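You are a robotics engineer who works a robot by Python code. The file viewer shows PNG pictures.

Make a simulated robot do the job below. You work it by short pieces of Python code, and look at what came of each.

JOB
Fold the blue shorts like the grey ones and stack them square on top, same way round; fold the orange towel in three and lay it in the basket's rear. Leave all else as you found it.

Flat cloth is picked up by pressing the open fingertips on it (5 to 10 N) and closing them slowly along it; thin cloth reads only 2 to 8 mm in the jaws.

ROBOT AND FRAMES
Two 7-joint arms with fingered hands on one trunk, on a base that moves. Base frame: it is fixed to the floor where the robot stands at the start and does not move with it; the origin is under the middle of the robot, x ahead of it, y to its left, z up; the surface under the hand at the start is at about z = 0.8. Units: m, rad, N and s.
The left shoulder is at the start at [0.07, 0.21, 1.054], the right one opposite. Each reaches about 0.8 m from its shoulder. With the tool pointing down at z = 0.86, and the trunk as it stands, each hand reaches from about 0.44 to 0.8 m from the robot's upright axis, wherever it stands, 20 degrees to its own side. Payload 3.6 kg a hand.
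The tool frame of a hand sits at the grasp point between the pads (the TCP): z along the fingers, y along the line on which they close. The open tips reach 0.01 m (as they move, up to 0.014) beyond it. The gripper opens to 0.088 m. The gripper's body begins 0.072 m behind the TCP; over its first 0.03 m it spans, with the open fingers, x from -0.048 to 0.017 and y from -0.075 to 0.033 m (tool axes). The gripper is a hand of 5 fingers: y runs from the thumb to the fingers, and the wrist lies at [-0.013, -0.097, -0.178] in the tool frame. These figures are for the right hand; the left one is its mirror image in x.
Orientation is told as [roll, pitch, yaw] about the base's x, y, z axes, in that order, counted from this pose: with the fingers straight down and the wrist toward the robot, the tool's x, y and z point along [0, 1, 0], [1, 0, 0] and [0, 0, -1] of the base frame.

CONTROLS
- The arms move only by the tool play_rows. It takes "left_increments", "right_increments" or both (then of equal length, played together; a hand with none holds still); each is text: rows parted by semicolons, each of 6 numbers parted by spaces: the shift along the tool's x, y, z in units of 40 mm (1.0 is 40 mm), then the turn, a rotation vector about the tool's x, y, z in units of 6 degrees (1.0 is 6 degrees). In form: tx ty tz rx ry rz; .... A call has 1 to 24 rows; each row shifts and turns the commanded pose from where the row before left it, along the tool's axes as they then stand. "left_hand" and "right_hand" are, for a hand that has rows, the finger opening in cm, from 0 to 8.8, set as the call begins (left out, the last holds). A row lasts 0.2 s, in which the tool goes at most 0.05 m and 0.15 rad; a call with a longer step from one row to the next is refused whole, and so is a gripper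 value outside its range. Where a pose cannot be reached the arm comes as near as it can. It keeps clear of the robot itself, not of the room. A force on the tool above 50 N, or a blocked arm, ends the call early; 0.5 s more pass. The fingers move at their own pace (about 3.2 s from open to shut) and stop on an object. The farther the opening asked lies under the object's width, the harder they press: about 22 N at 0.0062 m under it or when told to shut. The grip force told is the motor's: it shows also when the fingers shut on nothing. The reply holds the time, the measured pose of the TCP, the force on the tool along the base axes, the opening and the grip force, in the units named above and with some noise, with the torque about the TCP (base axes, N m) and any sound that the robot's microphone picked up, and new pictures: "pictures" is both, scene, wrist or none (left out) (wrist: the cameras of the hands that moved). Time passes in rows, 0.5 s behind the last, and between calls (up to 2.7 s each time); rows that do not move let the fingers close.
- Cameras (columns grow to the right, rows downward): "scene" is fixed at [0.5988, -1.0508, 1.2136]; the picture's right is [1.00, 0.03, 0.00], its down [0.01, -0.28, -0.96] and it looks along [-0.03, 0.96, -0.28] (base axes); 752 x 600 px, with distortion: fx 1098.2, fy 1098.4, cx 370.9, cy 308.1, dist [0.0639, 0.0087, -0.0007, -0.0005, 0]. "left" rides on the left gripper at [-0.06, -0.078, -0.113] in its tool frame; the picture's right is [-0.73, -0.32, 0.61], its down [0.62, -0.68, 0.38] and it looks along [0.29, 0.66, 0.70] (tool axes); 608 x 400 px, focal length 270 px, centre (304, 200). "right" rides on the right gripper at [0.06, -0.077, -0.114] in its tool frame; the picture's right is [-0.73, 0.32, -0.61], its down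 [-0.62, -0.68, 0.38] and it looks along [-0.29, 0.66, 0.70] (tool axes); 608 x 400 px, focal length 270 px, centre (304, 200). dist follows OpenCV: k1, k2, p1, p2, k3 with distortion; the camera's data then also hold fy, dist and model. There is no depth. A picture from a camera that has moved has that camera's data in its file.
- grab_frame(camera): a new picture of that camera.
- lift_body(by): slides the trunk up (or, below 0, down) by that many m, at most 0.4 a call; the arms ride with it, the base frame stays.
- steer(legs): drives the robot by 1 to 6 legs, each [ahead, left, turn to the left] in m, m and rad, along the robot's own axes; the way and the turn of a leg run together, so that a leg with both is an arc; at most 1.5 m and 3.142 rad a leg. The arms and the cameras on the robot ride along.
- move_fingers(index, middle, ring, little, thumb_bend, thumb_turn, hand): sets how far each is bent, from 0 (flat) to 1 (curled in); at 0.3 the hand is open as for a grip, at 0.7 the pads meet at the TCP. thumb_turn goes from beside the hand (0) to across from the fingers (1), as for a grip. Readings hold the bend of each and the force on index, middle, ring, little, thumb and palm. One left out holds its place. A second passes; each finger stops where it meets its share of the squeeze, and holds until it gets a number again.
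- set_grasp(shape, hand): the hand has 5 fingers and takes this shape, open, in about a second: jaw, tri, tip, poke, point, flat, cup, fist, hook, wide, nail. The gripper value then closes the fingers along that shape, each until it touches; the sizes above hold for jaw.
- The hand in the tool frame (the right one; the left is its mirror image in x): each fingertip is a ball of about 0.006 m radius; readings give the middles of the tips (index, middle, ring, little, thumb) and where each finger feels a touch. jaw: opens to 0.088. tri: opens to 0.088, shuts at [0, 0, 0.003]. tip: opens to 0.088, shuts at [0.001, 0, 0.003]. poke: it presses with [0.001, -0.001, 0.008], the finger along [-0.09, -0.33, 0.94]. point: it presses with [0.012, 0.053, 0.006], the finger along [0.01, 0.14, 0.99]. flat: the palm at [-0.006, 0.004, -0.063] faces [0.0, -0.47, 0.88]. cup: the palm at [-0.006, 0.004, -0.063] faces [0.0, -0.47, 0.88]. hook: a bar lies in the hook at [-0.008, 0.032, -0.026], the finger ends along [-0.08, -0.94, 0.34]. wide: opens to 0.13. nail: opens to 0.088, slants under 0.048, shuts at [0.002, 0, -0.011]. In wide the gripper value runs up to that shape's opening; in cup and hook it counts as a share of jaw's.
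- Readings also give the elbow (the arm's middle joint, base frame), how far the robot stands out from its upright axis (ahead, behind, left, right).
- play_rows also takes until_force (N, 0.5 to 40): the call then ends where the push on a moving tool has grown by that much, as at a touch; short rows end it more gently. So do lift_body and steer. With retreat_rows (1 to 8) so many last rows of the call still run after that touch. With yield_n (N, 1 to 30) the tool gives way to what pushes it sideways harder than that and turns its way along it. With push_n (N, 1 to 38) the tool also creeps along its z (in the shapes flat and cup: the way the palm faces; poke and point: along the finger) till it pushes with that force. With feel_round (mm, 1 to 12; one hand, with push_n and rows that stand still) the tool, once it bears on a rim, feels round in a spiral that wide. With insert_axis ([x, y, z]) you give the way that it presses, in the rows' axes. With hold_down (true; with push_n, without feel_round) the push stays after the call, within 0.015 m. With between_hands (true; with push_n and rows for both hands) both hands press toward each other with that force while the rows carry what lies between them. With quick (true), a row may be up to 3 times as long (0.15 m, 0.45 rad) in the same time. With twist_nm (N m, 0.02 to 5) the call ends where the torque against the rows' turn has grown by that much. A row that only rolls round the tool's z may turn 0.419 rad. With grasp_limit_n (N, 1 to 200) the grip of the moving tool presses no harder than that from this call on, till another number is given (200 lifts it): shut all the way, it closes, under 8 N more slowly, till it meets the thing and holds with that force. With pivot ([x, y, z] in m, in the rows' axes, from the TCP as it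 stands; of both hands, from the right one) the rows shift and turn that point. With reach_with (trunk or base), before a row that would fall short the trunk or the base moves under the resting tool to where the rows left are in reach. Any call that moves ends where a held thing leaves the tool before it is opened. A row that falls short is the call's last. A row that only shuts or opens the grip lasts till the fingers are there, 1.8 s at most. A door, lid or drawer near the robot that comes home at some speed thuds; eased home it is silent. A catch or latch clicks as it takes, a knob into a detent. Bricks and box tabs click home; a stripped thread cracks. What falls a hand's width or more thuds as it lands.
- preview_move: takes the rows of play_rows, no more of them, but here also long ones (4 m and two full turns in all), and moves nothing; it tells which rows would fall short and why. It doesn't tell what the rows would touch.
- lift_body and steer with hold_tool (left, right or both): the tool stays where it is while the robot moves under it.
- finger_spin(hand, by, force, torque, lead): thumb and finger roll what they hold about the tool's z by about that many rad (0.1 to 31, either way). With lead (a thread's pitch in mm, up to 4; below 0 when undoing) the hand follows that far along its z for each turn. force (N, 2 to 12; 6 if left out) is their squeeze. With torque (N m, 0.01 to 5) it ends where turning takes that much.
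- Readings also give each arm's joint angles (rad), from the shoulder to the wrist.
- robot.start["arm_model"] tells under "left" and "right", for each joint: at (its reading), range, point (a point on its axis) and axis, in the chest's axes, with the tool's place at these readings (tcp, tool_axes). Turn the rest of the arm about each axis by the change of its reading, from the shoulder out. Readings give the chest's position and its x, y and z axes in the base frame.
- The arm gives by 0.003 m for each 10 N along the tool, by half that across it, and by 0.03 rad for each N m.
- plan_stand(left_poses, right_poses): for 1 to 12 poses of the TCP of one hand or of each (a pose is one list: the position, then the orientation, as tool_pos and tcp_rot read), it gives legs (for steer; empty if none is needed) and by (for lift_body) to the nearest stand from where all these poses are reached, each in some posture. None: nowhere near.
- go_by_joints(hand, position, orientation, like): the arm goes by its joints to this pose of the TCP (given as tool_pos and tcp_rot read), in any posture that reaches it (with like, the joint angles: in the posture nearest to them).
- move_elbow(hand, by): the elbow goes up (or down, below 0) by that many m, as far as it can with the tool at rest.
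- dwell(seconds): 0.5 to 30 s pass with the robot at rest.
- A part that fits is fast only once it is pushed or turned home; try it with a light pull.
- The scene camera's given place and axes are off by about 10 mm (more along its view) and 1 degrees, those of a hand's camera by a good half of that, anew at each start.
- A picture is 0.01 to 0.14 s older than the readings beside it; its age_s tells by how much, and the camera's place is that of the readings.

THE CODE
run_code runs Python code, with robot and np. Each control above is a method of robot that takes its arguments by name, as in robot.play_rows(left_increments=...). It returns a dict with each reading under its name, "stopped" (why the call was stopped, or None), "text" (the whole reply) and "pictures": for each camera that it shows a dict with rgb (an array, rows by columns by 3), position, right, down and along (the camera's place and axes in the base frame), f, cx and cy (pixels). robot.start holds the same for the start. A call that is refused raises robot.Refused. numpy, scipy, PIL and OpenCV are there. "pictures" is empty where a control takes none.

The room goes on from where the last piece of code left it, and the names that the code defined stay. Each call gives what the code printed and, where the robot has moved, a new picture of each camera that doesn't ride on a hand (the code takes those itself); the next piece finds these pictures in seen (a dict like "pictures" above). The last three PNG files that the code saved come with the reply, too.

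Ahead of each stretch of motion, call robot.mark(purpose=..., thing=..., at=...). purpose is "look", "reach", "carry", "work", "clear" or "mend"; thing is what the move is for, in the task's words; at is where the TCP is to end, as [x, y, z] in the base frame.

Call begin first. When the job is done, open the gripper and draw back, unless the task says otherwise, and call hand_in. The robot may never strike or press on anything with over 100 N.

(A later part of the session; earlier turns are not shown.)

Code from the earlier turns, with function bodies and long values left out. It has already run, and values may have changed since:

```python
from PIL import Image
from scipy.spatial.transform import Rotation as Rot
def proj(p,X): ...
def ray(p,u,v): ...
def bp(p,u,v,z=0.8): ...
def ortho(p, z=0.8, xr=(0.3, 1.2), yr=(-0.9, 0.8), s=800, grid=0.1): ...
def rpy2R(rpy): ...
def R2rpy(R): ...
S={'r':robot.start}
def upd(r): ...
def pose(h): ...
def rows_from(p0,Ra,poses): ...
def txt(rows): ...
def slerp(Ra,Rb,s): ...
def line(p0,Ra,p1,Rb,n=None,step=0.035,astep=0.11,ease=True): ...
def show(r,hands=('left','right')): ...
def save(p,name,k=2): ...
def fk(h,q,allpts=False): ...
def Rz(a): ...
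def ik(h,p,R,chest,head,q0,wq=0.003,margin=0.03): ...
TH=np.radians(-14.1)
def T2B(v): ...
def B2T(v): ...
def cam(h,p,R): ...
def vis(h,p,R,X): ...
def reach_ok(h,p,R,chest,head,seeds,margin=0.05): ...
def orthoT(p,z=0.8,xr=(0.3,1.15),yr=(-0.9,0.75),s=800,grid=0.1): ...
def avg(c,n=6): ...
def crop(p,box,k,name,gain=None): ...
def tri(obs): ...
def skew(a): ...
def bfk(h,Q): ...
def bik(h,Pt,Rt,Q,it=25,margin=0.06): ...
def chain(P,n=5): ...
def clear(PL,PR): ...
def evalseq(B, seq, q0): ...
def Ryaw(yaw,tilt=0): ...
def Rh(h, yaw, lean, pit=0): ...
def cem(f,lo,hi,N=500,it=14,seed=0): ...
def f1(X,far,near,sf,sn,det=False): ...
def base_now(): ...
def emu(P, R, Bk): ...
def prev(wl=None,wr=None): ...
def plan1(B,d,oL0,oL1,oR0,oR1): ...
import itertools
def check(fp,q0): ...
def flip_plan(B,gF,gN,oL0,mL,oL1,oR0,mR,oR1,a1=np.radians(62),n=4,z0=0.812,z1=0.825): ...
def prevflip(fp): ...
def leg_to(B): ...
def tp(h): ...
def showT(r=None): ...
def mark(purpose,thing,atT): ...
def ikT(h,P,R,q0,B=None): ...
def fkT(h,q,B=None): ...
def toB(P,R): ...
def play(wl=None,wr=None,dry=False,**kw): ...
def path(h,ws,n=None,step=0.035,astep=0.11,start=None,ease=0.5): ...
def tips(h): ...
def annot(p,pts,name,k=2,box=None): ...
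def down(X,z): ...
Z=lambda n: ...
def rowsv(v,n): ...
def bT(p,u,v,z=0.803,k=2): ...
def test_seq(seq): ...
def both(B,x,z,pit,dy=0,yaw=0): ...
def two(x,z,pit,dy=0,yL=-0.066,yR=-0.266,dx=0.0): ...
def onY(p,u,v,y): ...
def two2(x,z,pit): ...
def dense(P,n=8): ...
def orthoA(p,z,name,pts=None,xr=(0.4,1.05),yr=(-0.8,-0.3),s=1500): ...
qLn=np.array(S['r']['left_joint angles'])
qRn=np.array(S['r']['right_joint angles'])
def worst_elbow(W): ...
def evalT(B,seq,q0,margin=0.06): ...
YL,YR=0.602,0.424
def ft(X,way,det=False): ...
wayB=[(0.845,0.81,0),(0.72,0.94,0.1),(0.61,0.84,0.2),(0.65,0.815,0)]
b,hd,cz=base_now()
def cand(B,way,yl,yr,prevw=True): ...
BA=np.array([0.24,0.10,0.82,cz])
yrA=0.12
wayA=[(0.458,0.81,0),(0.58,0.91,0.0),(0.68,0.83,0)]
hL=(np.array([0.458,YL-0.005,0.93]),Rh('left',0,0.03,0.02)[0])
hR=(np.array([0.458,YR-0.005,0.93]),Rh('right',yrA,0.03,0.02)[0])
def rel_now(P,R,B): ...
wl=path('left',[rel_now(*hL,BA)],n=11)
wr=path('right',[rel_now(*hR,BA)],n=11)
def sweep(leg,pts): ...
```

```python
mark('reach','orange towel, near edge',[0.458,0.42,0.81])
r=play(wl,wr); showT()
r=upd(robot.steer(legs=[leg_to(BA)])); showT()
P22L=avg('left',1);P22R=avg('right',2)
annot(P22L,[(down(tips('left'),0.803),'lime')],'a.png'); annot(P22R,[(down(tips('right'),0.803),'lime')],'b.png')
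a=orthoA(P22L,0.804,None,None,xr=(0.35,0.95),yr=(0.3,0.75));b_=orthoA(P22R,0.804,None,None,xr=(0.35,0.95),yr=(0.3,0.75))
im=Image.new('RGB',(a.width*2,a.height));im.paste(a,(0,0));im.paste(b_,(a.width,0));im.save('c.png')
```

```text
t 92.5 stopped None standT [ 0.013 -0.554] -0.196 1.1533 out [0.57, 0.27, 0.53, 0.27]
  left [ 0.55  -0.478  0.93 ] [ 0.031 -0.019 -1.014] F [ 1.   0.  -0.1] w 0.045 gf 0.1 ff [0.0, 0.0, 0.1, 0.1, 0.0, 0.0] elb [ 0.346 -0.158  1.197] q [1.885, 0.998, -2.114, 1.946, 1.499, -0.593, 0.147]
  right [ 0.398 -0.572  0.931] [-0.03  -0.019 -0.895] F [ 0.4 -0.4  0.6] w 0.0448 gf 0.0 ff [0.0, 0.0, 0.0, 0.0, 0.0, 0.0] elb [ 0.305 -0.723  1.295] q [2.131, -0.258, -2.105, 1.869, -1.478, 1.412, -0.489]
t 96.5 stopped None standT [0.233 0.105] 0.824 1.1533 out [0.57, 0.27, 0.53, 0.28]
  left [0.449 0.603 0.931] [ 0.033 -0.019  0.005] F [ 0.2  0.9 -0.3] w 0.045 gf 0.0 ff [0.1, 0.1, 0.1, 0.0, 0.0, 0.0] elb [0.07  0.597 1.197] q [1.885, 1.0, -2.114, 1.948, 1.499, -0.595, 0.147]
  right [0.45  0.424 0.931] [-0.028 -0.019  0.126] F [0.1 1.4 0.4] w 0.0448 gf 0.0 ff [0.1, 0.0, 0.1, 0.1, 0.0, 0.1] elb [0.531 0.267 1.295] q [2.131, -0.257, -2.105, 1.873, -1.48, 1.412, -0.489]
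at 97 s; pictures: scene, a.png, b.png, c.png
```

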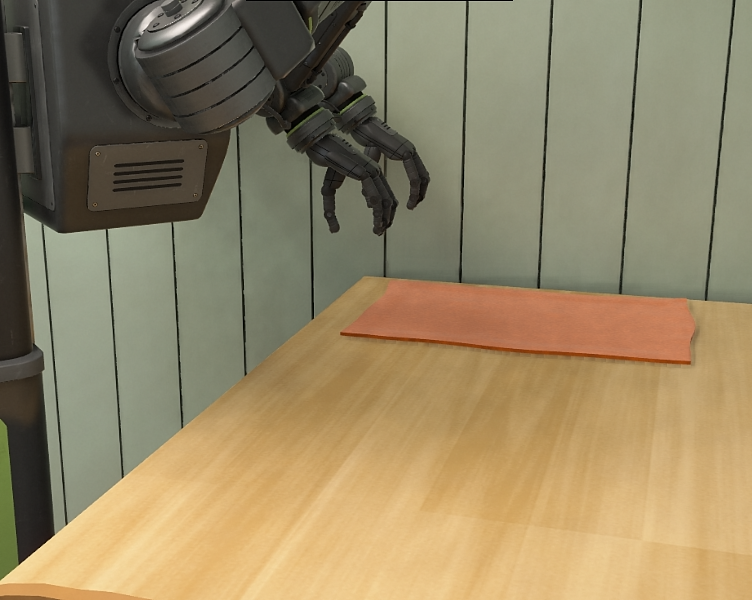

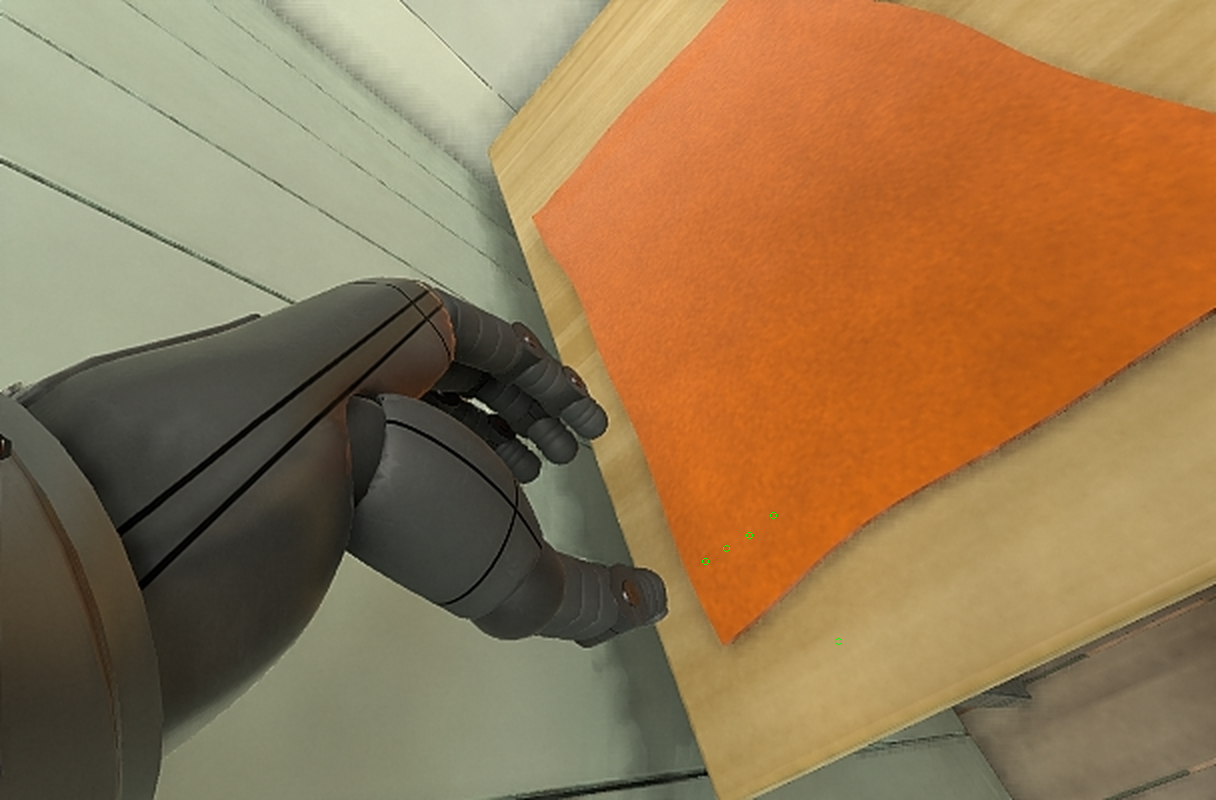

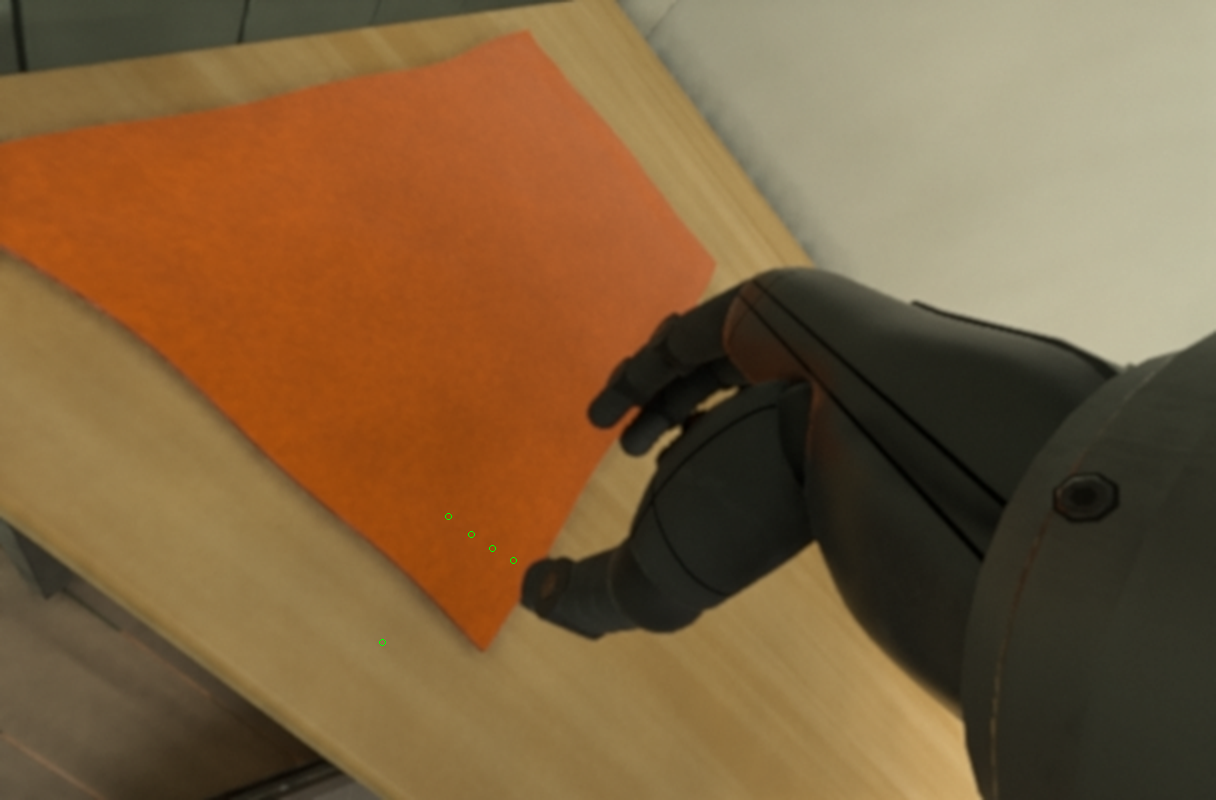

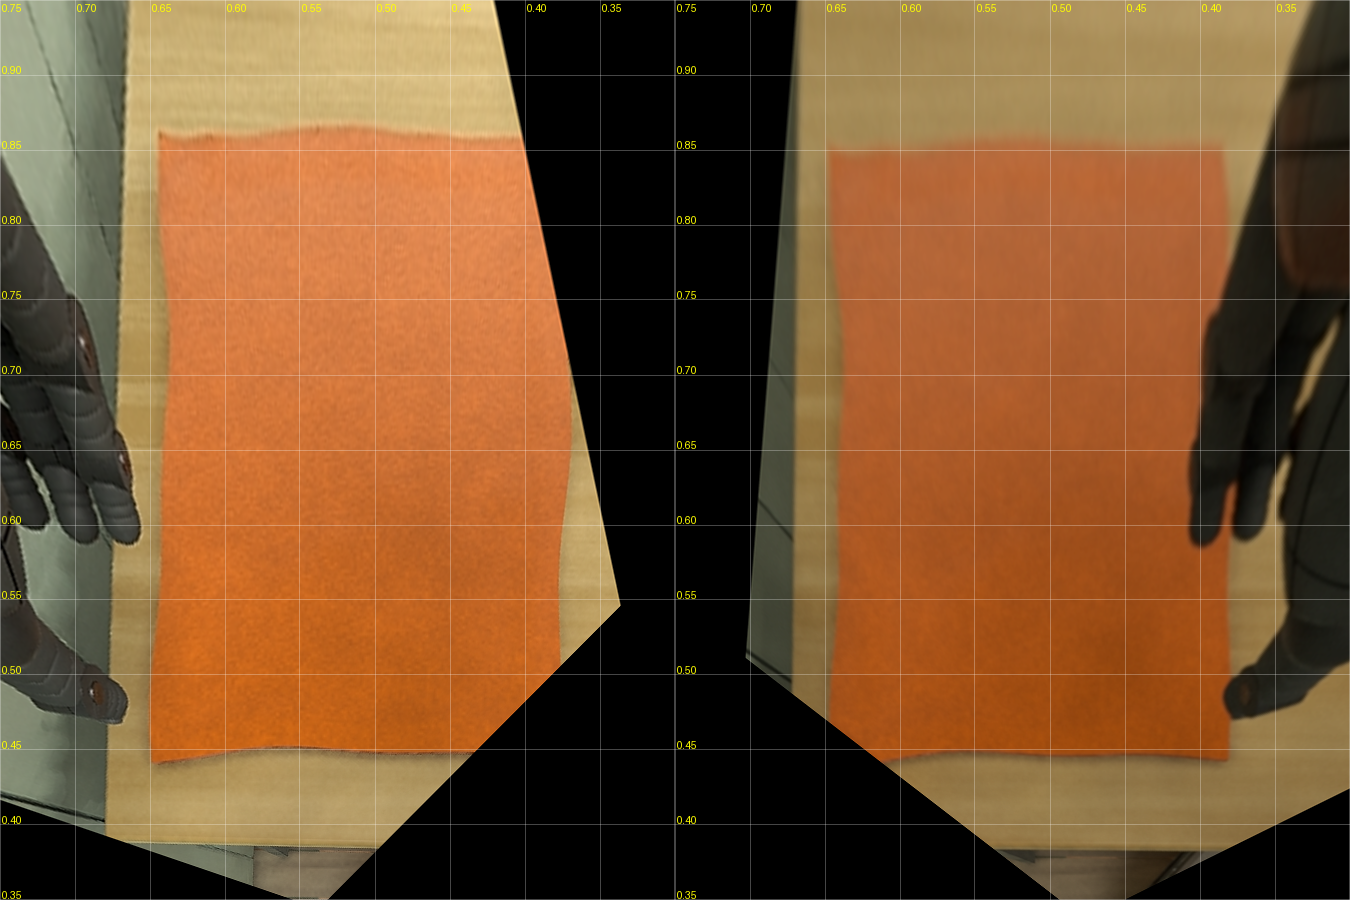

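```python
RLa=Rh('left',0,0.03,0.045)[0]; RRa=Rh('right',yrA,0.03,0.045)[0]
pLa=np.array([0.461,0.599,0.817]); pRa=np.array([0.461,0.424,0.817])
wl=path('left',[(pLa,RLa)],n=7);wr=path('right',[(pRa,RRa)],n=7)
ext=[(0.481,0.81,0.045),(0.52,0.868,0.03),(0.585,0.905,0),(0.675,0.832,0)]
print(play(wl+[([x,0.599,z],Rh('left',0,0.03,p)[0]) for x,z,p in ext],wr+[([x,0.426,z],Rh('right',yrA,0.03,p)[0]) for x,z,p in ext],dry=True))
r=play(wl,wr); showT()
r=upd(robot.play_rows(left_increments=Z(5),right_increments=Z(5),push_n=7)); showT(); print(tips('left'),tips('right'))
P23L=avg('left',1);P23R=avg('right',1)
annot(P23L,[],'a.png'); annot(P23R,[],'b.png')
```

```text
every row is in reach
t 98.5 stopped None standT [0.233 0.107] 0.824 1.1534 out [0.58, 0.27, 0.51, 0.28]
  left [0.461 0.6   0.816] [ 0.03  -0.047 -0.004] F [-0.2  1.   0.1] w 0.045 gf 0.2 ff [0.1, 0.1, 0.1, 0.0, 0.0, 0.0] elb [0.105 0.605 1.143] q [1.597, 0.894, -2.142, 1.805, 1.162, -0.356, 0.335]
  right [0.461 0.425 0.817] [-0.028 -0.042  0.117] F [-0.7  0.7  0.3] w 0.0448 gf 0.1 ff [0.1, 0.0, 0.1, 0.0, 0.0, 0.1] elb [0.538 0.298 1.199] q [1.798, -0.325, -2.285, 1.744, -1.737, 1.41, -0.365]
t 100.1 stopped None standT [0.232 0.105] 0.824 1.1535 out [0.58, 0.27, 0.51, 0.28]
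  left [0.461 0.6   0.811] [ 0.032 -0.049 -0.004] F [-1.2  0.5  6.4] w 0.0445 gf 0.0 ff [0.0, 0.0, 0.0, 0.1, 2.5, 0.0] elb [0.108 0.605 1.14 ] q [1.581, 0.883, -2.14, 1.785, 1.159, -0.346, 0.333]
  right [0.461 0.425 0.811] [-0.026 -0.044  0.117] F [0.2 0.1 7.8] w 0.045 gf 0.0 ff [0.0, 0.0, 0.0, 0.0, 3.2, 0.1] elb [0.536 0.3   1.193] q [1.78, -0.332, -2.299, 1.728, -1.747, 1.403, -0.363]
[[0.49  0.595 0.809]
 [0.489 0.609 0.809]
 [0.49  0.623 0.813]
 [0.491 0.636 0.824]
 [0.431 0.6   0.808]] [[0.49  0.432 0.809]
 [0.491 0.418 0.809]
 [0.493 0.406 0.812]
 [0.495 0.393 0.824]
 [0.433 0.421 0.808]]
at 100 s; pictures: scene, a.png, b.png
```

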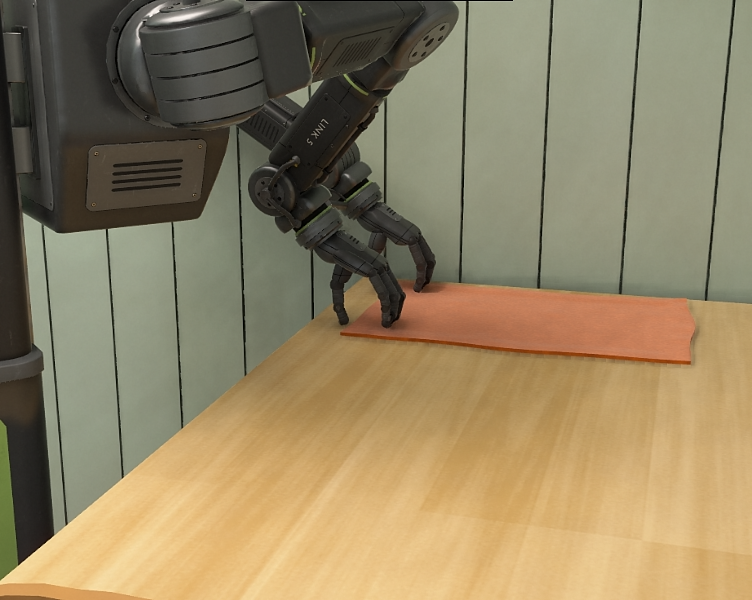

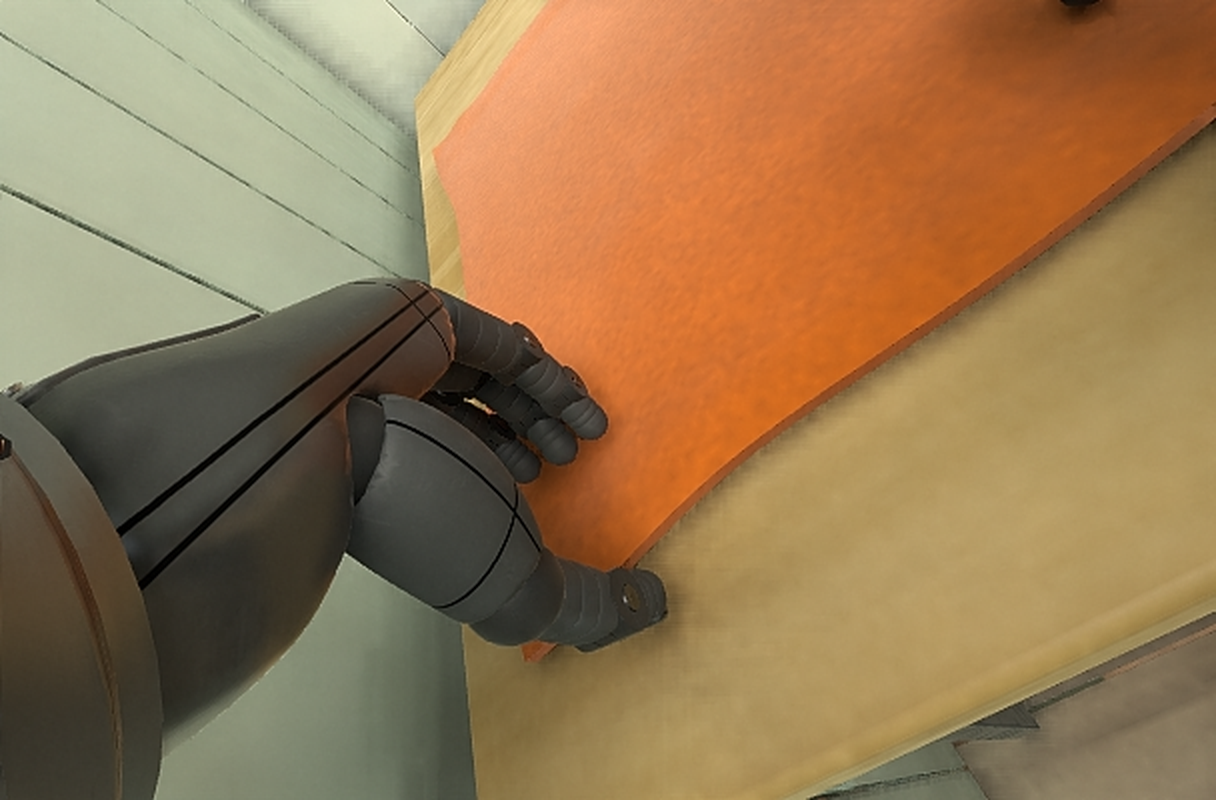

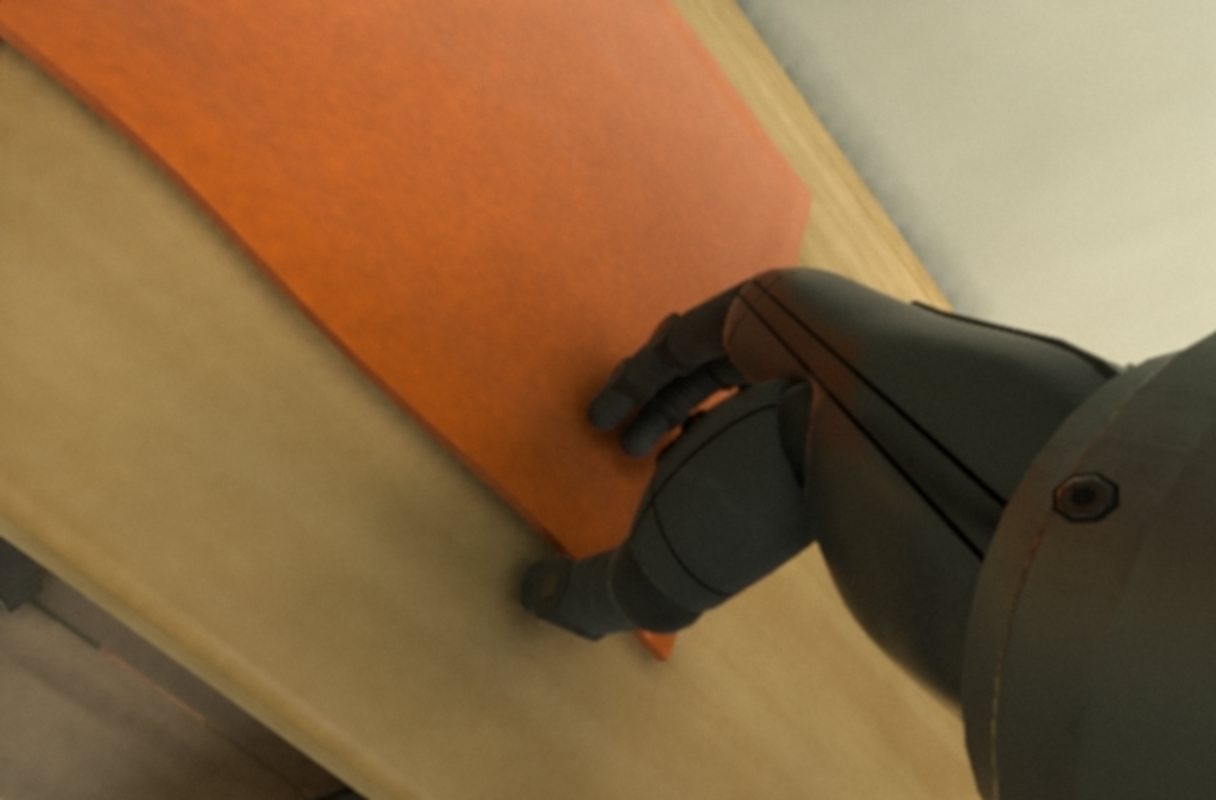

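```python
mark('work','orange towel: pinch the near edge',[0.481,0.427,0.811])
L=rowsv([0,0.0025/0.04,0,0,0,0],8)+rowsv([0]*6,3)
r=upd(robot.play_rows(left_increments=txt(L),right_increments=txt(L),left_hand=0,right_hand=0,push_n=7)); showT(); print(tips('left'),tips('right'))
P24L=avg('left',1);P24R=avg('right',1);PS=avg('scene',1)
annot(P24L,[],'a.png'); annot(P24R,[],'b.png'); crop(PS,(300,220,720,400),3,'c.png')
```

```text
t 102.9 stopped None standT [0.232 0.105] 0.824 1.1534 out [0.58, 0.27, 0.5, 0.28]
  left [0.481 0.6   0.813] [ 0.031 -0.051 -0.004] F [-0.1  0.5  5.8] w 0.0 gf 22.1 ff [0.0, 0.1, 0.0, 0.1, 0.0, 0.1] elb [0.125 0.605 1.139] q [1.574, 0.826, -2.122, 1.738, 1.183, -0.353, 0.339]
  right [0.481 0.427 0.812] [-0.033 -0.049  0.117] F [-1.3  0.4  6.5] w 0.0 gf 21.9 ff [0.1, 0.1, 0.0, 0.0, 0.0, 0.0] elb [0.547 0.295 1.197] q [1.791, -0.295, -2.318, 1.731, -1.759, 1.386, -0.396]
[[0.485 0.595 0.808]
 [0.483 0.61  0.809]
 [0.48  0.623 0.812]
 [0.48  0.636 0.825]
 [0.471 0.6   0.81 ]] [[0.487 0.434 0.808]
 [0.488 0.418 0.809]
 [0.485 0.403 0.813]
 [0.487 0.391 0.823]
 [0.473 0.425 0.808]]
at 103 s; pictures: scene, a.png, b.png, c.png
```

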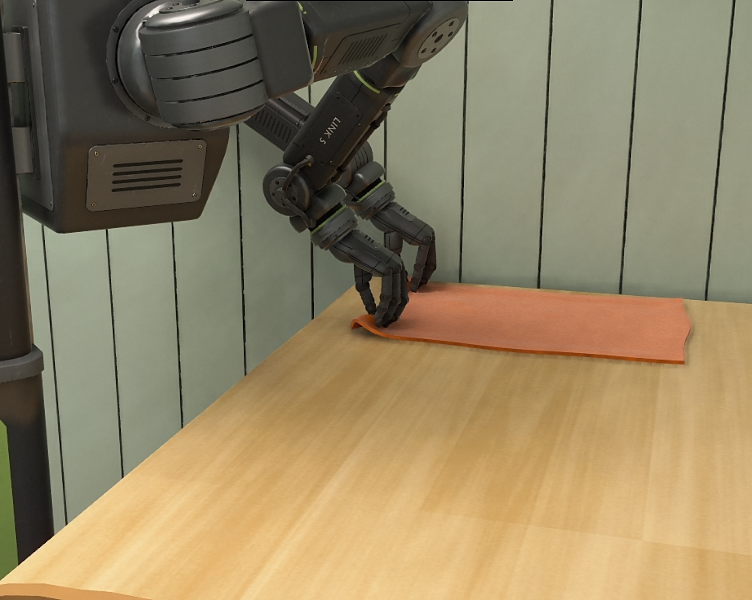

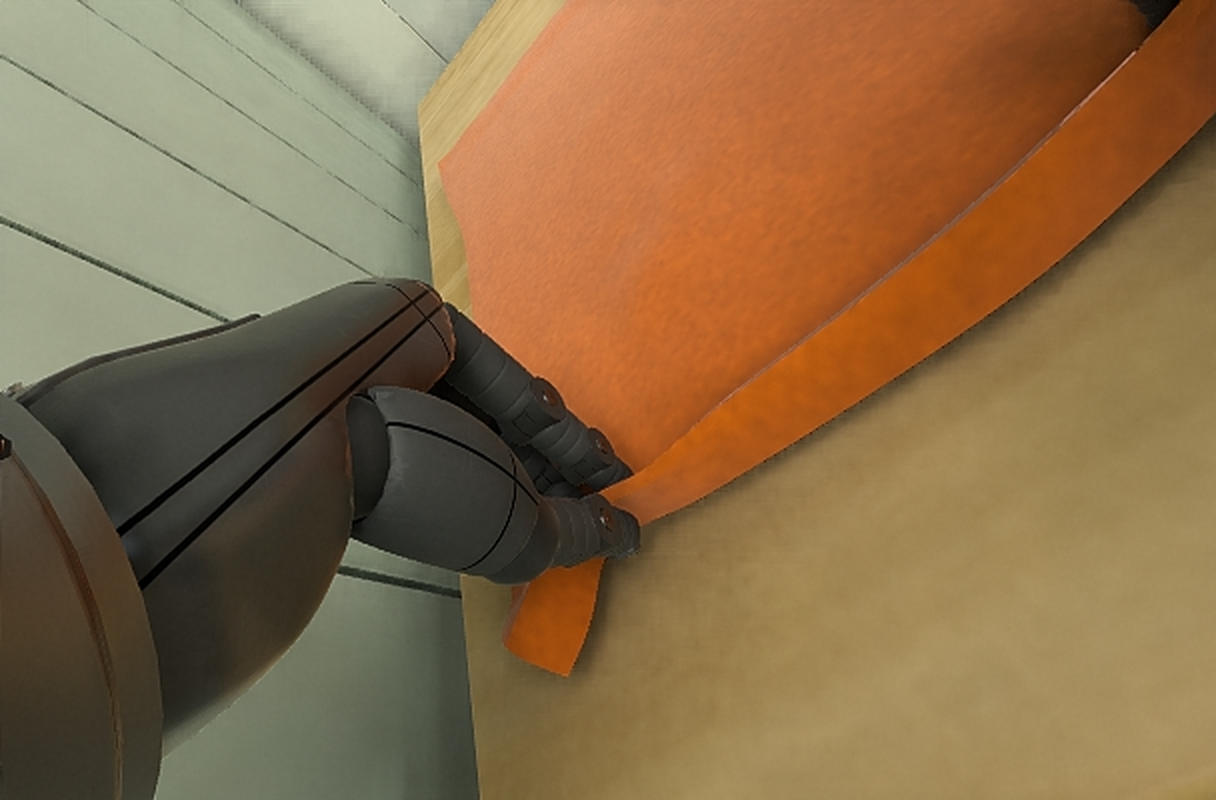

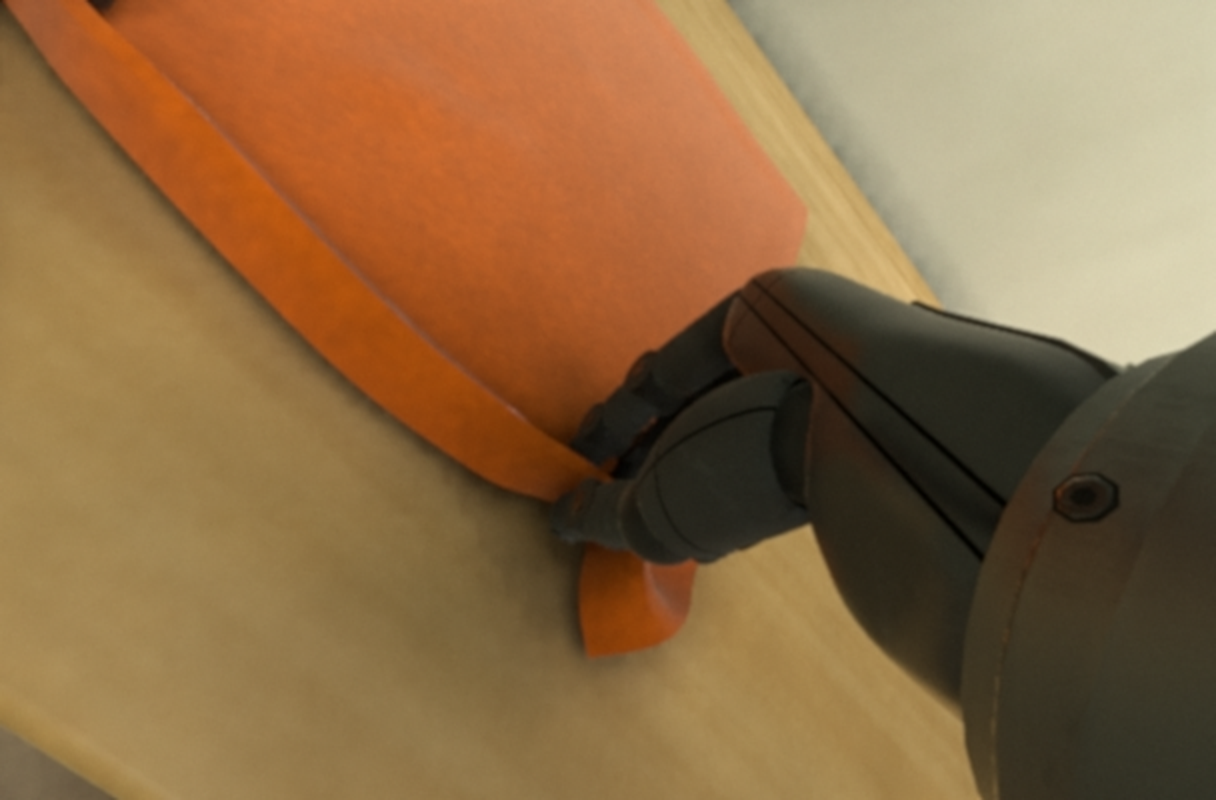

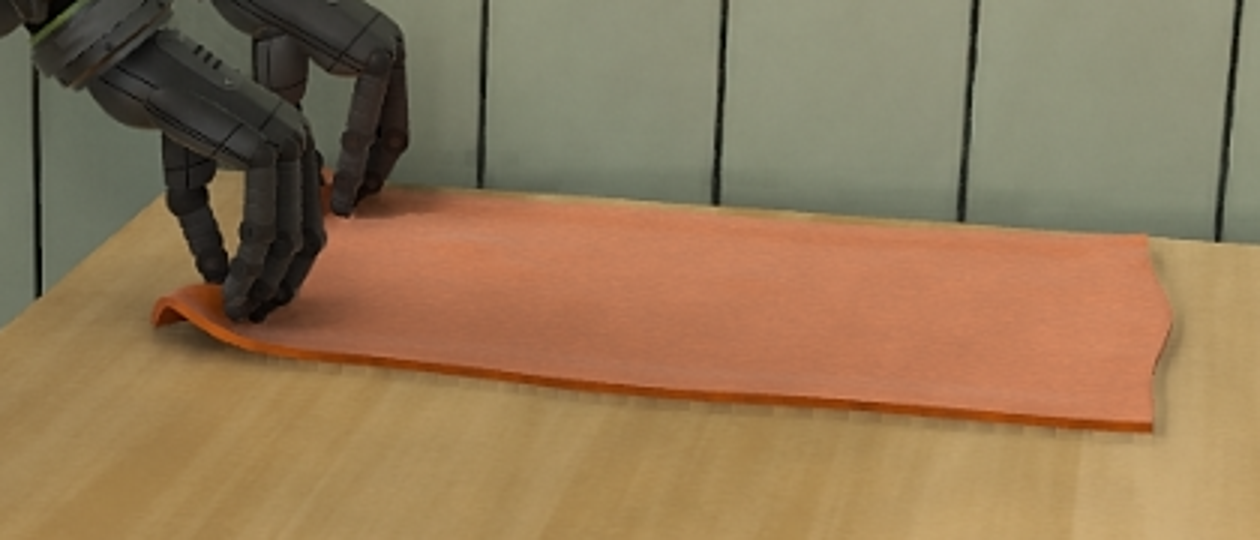

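```python
ext=[(0.515,0.862,0.04),(0.572,0.902,0.02),(0.625,0.868,0.0),(0.667,0.831,-0.03)]
wl=path('left',[([x,0.600,z],Rh('left',0,0.03,p)[0]) for x,z,p in ext],n=18,ease=0.3)
wr=path('right',[([x,0.427,z],Rh('right',yrA-(x-0.48)*0.6,0.03,p)[0]) for x,z,p in ext],n=18,ease=0.3)
print(play(wl,wr,dry=True))
mark('work','orange towel: fold the near third over',[0.667,0.427,0.831])
r=play(wl,wr); showT()
P25L=avg('left',1);P25R=avg('right',1);PS=avg('scene',1)
annot(P25L,[],'a.png'); annot(P25R,[],'b.png'); crop(PS,(300,220,720,400),3,'c.png')
```

```text
every row is in reach
t 107.7 stopped None standT [0.235 0.106] 0.824 1.1532 out [0.71, 0.27, 0.32, 0.31]
  left [0.667 0.601 0.827] [0.024 0.037 0.002] F [ 0.2 -0.7  0.7] w 0.0 gf 21.8 ff [0.0, 0.0, 0.1, 0.0, 0.0, 0.1] elb [0.305 0.543 1.105] q [1.442, 0.202, -1.881, 0.899, 1.772, -0.62, -0.192]
  right [0.668 0.428 0.827] [-0.031  0.03   0.012] F [-0.   0.8  0.2] w 0.0 gf 22.6 ff [0.1, 0.1, 0.0, 0.0, 0.0, 0.0] elb [0.661 0.213 1.202] q [1.796, 0.162, -2.358, 1.63, -1.871, 1.241, -0.77]
at 108 s; pictures: scene, a.png, b.png, c.png
```

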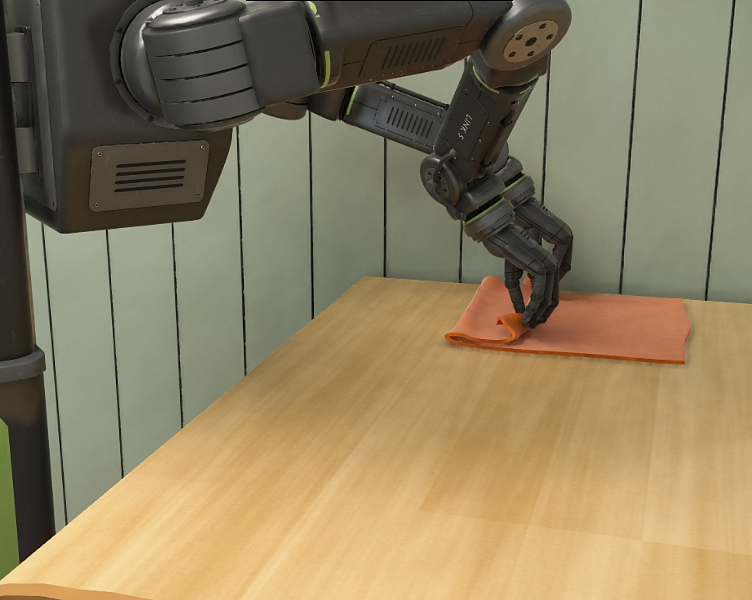

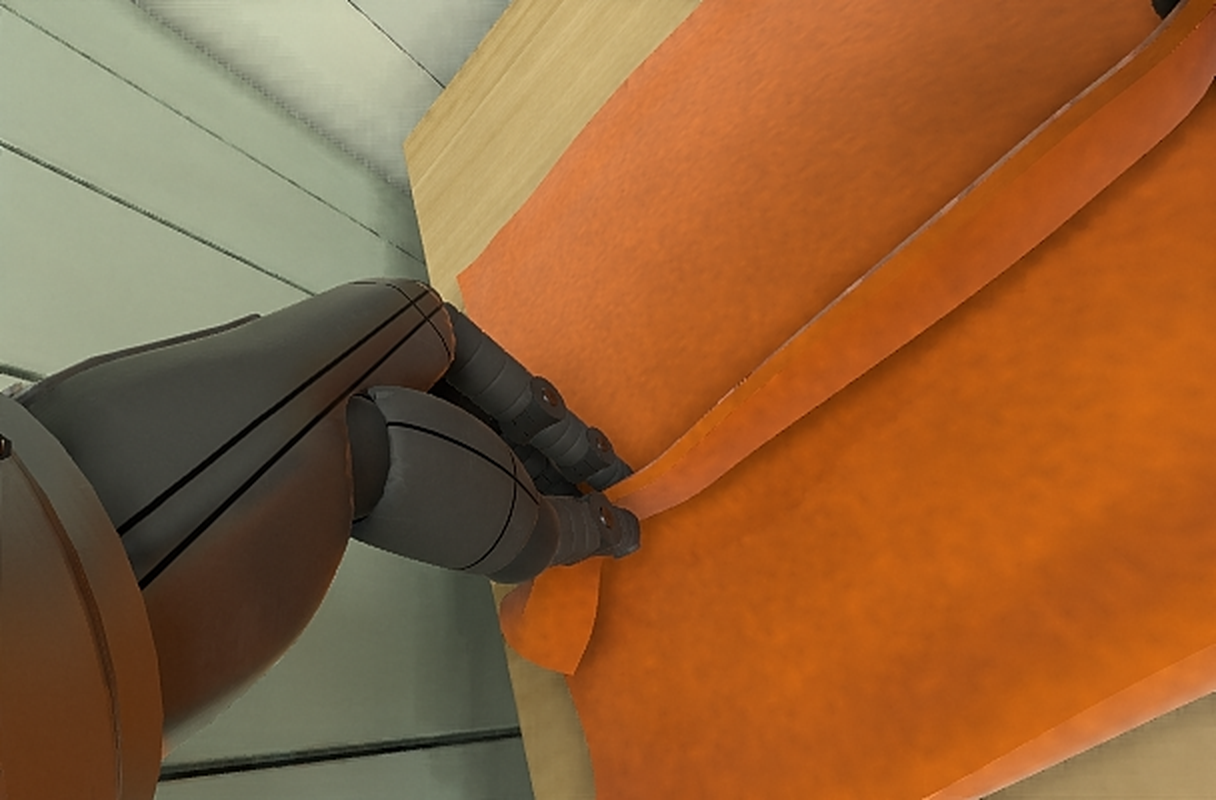

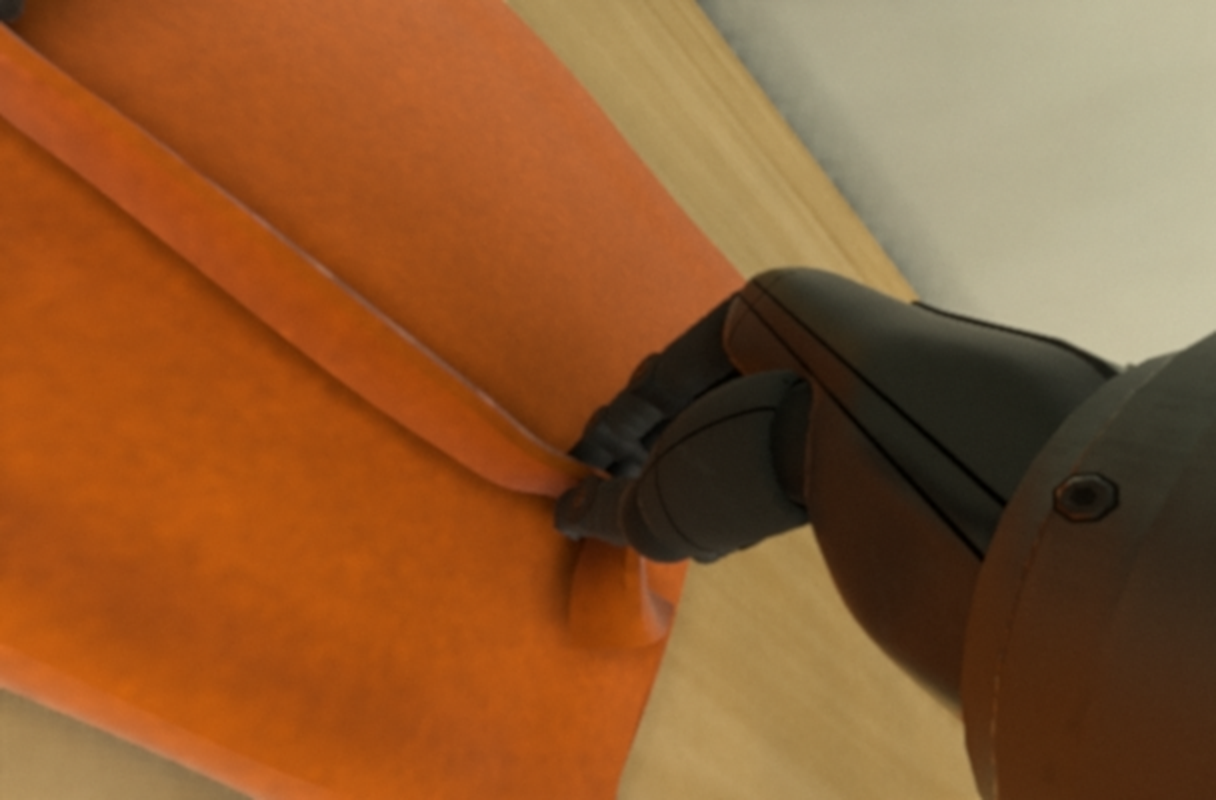

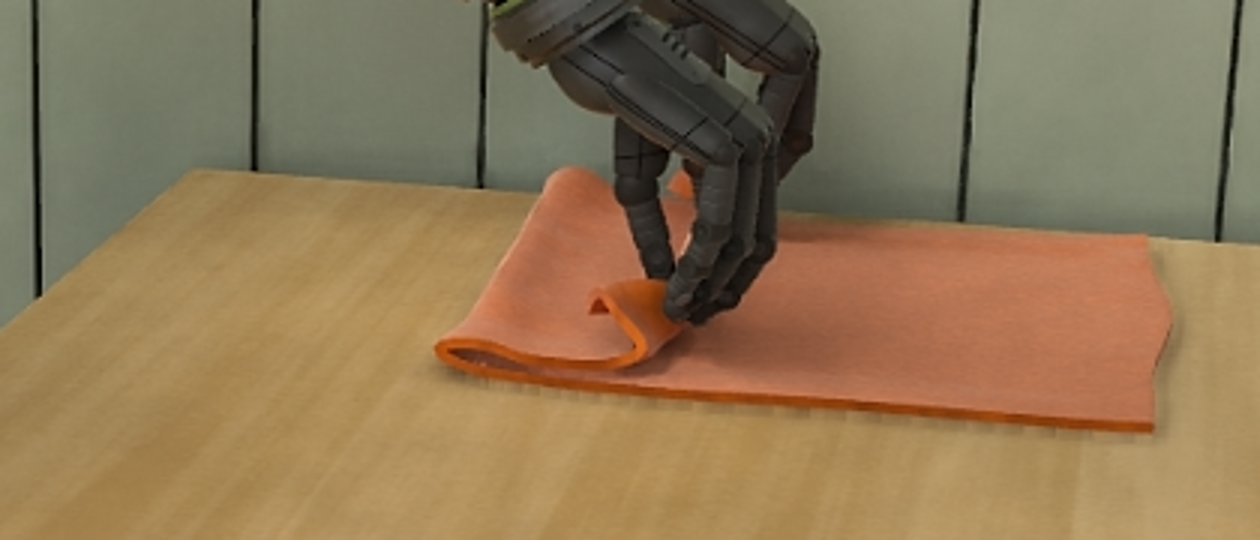

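```python
print('fold',onY(PS,445.3,336.7,0.375),'far',onY(PS,684.5,362,0.372),onY(P0_scene,691,362,0.372),'near0',onY(P0_scene,340.5,334,0.377))
for pit in [-0.25,-0.35,-0.45]:
    wl=path('left',[([0.671,0.6,0.826],Rh('left',0,0.03,pit)[0])],n=5); wr=path('right',[([0.671,0.427,0.826],Rh('right',0.05,0.03,pit)[0])],n=5)
    print(pit,play(wl,wr,dry=True))
```

```text
fold [0.572 0.375 0.808] far [0.851 0.372 0.803] [0.858 0.372 0.804] near0 [0.437 0.377 0.799]
-0.25 every row is in reach
-0.35 every row is in reach
-0.45 left hand would fall short: row 4, 5 (row 4: the arm is stretched; short by 0.002 m and 0.087 rad; no clear posture reaches the last pose from here; it does with the base 0.071 m ahead and -0.071 to the left; it does with the tool turned by [0.227, -0.436, -0.175] rad about the base axes; with reach_with the robot looks for a place from which the rows are in reach)
at 108 s; pictures: scene
```

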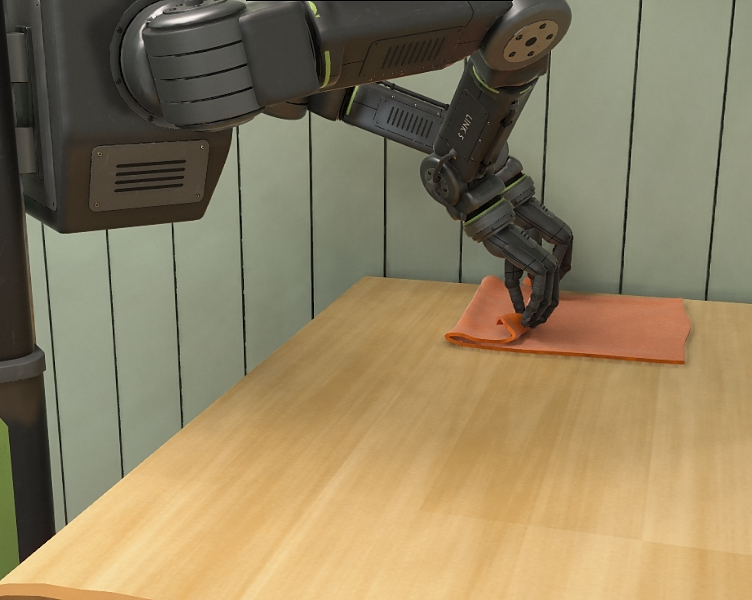

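```python
wl=path('left',[([0.672,0.6,0.827],Rh('left',0,0.03,-0.3)[0])],n=4); wr=path('right',[([0.672,0.427,0.827],Rh('right',0.05,0.03,-0.3)[0])],n=4)
r=play(wl,wr)
mark('clear','orange towel',[0.68,0.427,0.9])
wl=path('left',[([0.676,0.6,0.836],Rh('left',0,0.03,-0.28)[0])],n=6,ease=0); wr=path('right',[([0.676,0.427,0.836],Rh('right',0.05,0.03,-0.28)[0])],n=6,ease=0)
wl+=path('left',[([0.68,0.595,0.90],Rh('left',0.05,0.03,-0.05)[0])],n=5,start=wl[-1]); wr+=path('right',[([0.68,0.425,0.90],Rh('right',0.15,0.03,-0.05)[0])],n=5,start=wr[-1])
print(play(wl,wr,dry=True))
r=play(wl,wr,left_hand=4.5,right_hand=4.5); showT()
P26L=avg('left',1);P26R=avg('right',1);PS=avg('scene',1)
annot(P26L,[],'a.png'); annot(P26R,[],'b.png'); crop(PS,(300,220,720,400),3,'c.png')
```

```text
every row is in reach
t 112.0 stopped None standT [0.235 0.106] 0.824 1.1533 out [0.72, 0.27, 0.32, 0.36]
  left [0.678 0.595 0.901] [0.028 0.054 0.051] F [-0.2  0.9 -0.5] w 0.0449 gf 0.1 ff [0.1, 0.0, 0.1, 0.0, 0.0, 0.0] elb [0.305 0.548 1.141] q [1.552, 0.216, -1.794, 0.984, 1.66, -0.777, -0.016]
  right [0.68  0.425 0.9  ] [-0.033  0.052  0.148] F [ 0.  -0.1 -1.3] w 0.0449 gf 0.1 ff [0.0, 0.1, 0.1, 0.0, 0.0, 0.1] elb [0.683 0.172 1.239] q [1.922, 0.318, -2.244, 1.754, -1.866, 1.285, -0.991]
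at 112 s; pictures: scene, a.png, b.png, c.png
```

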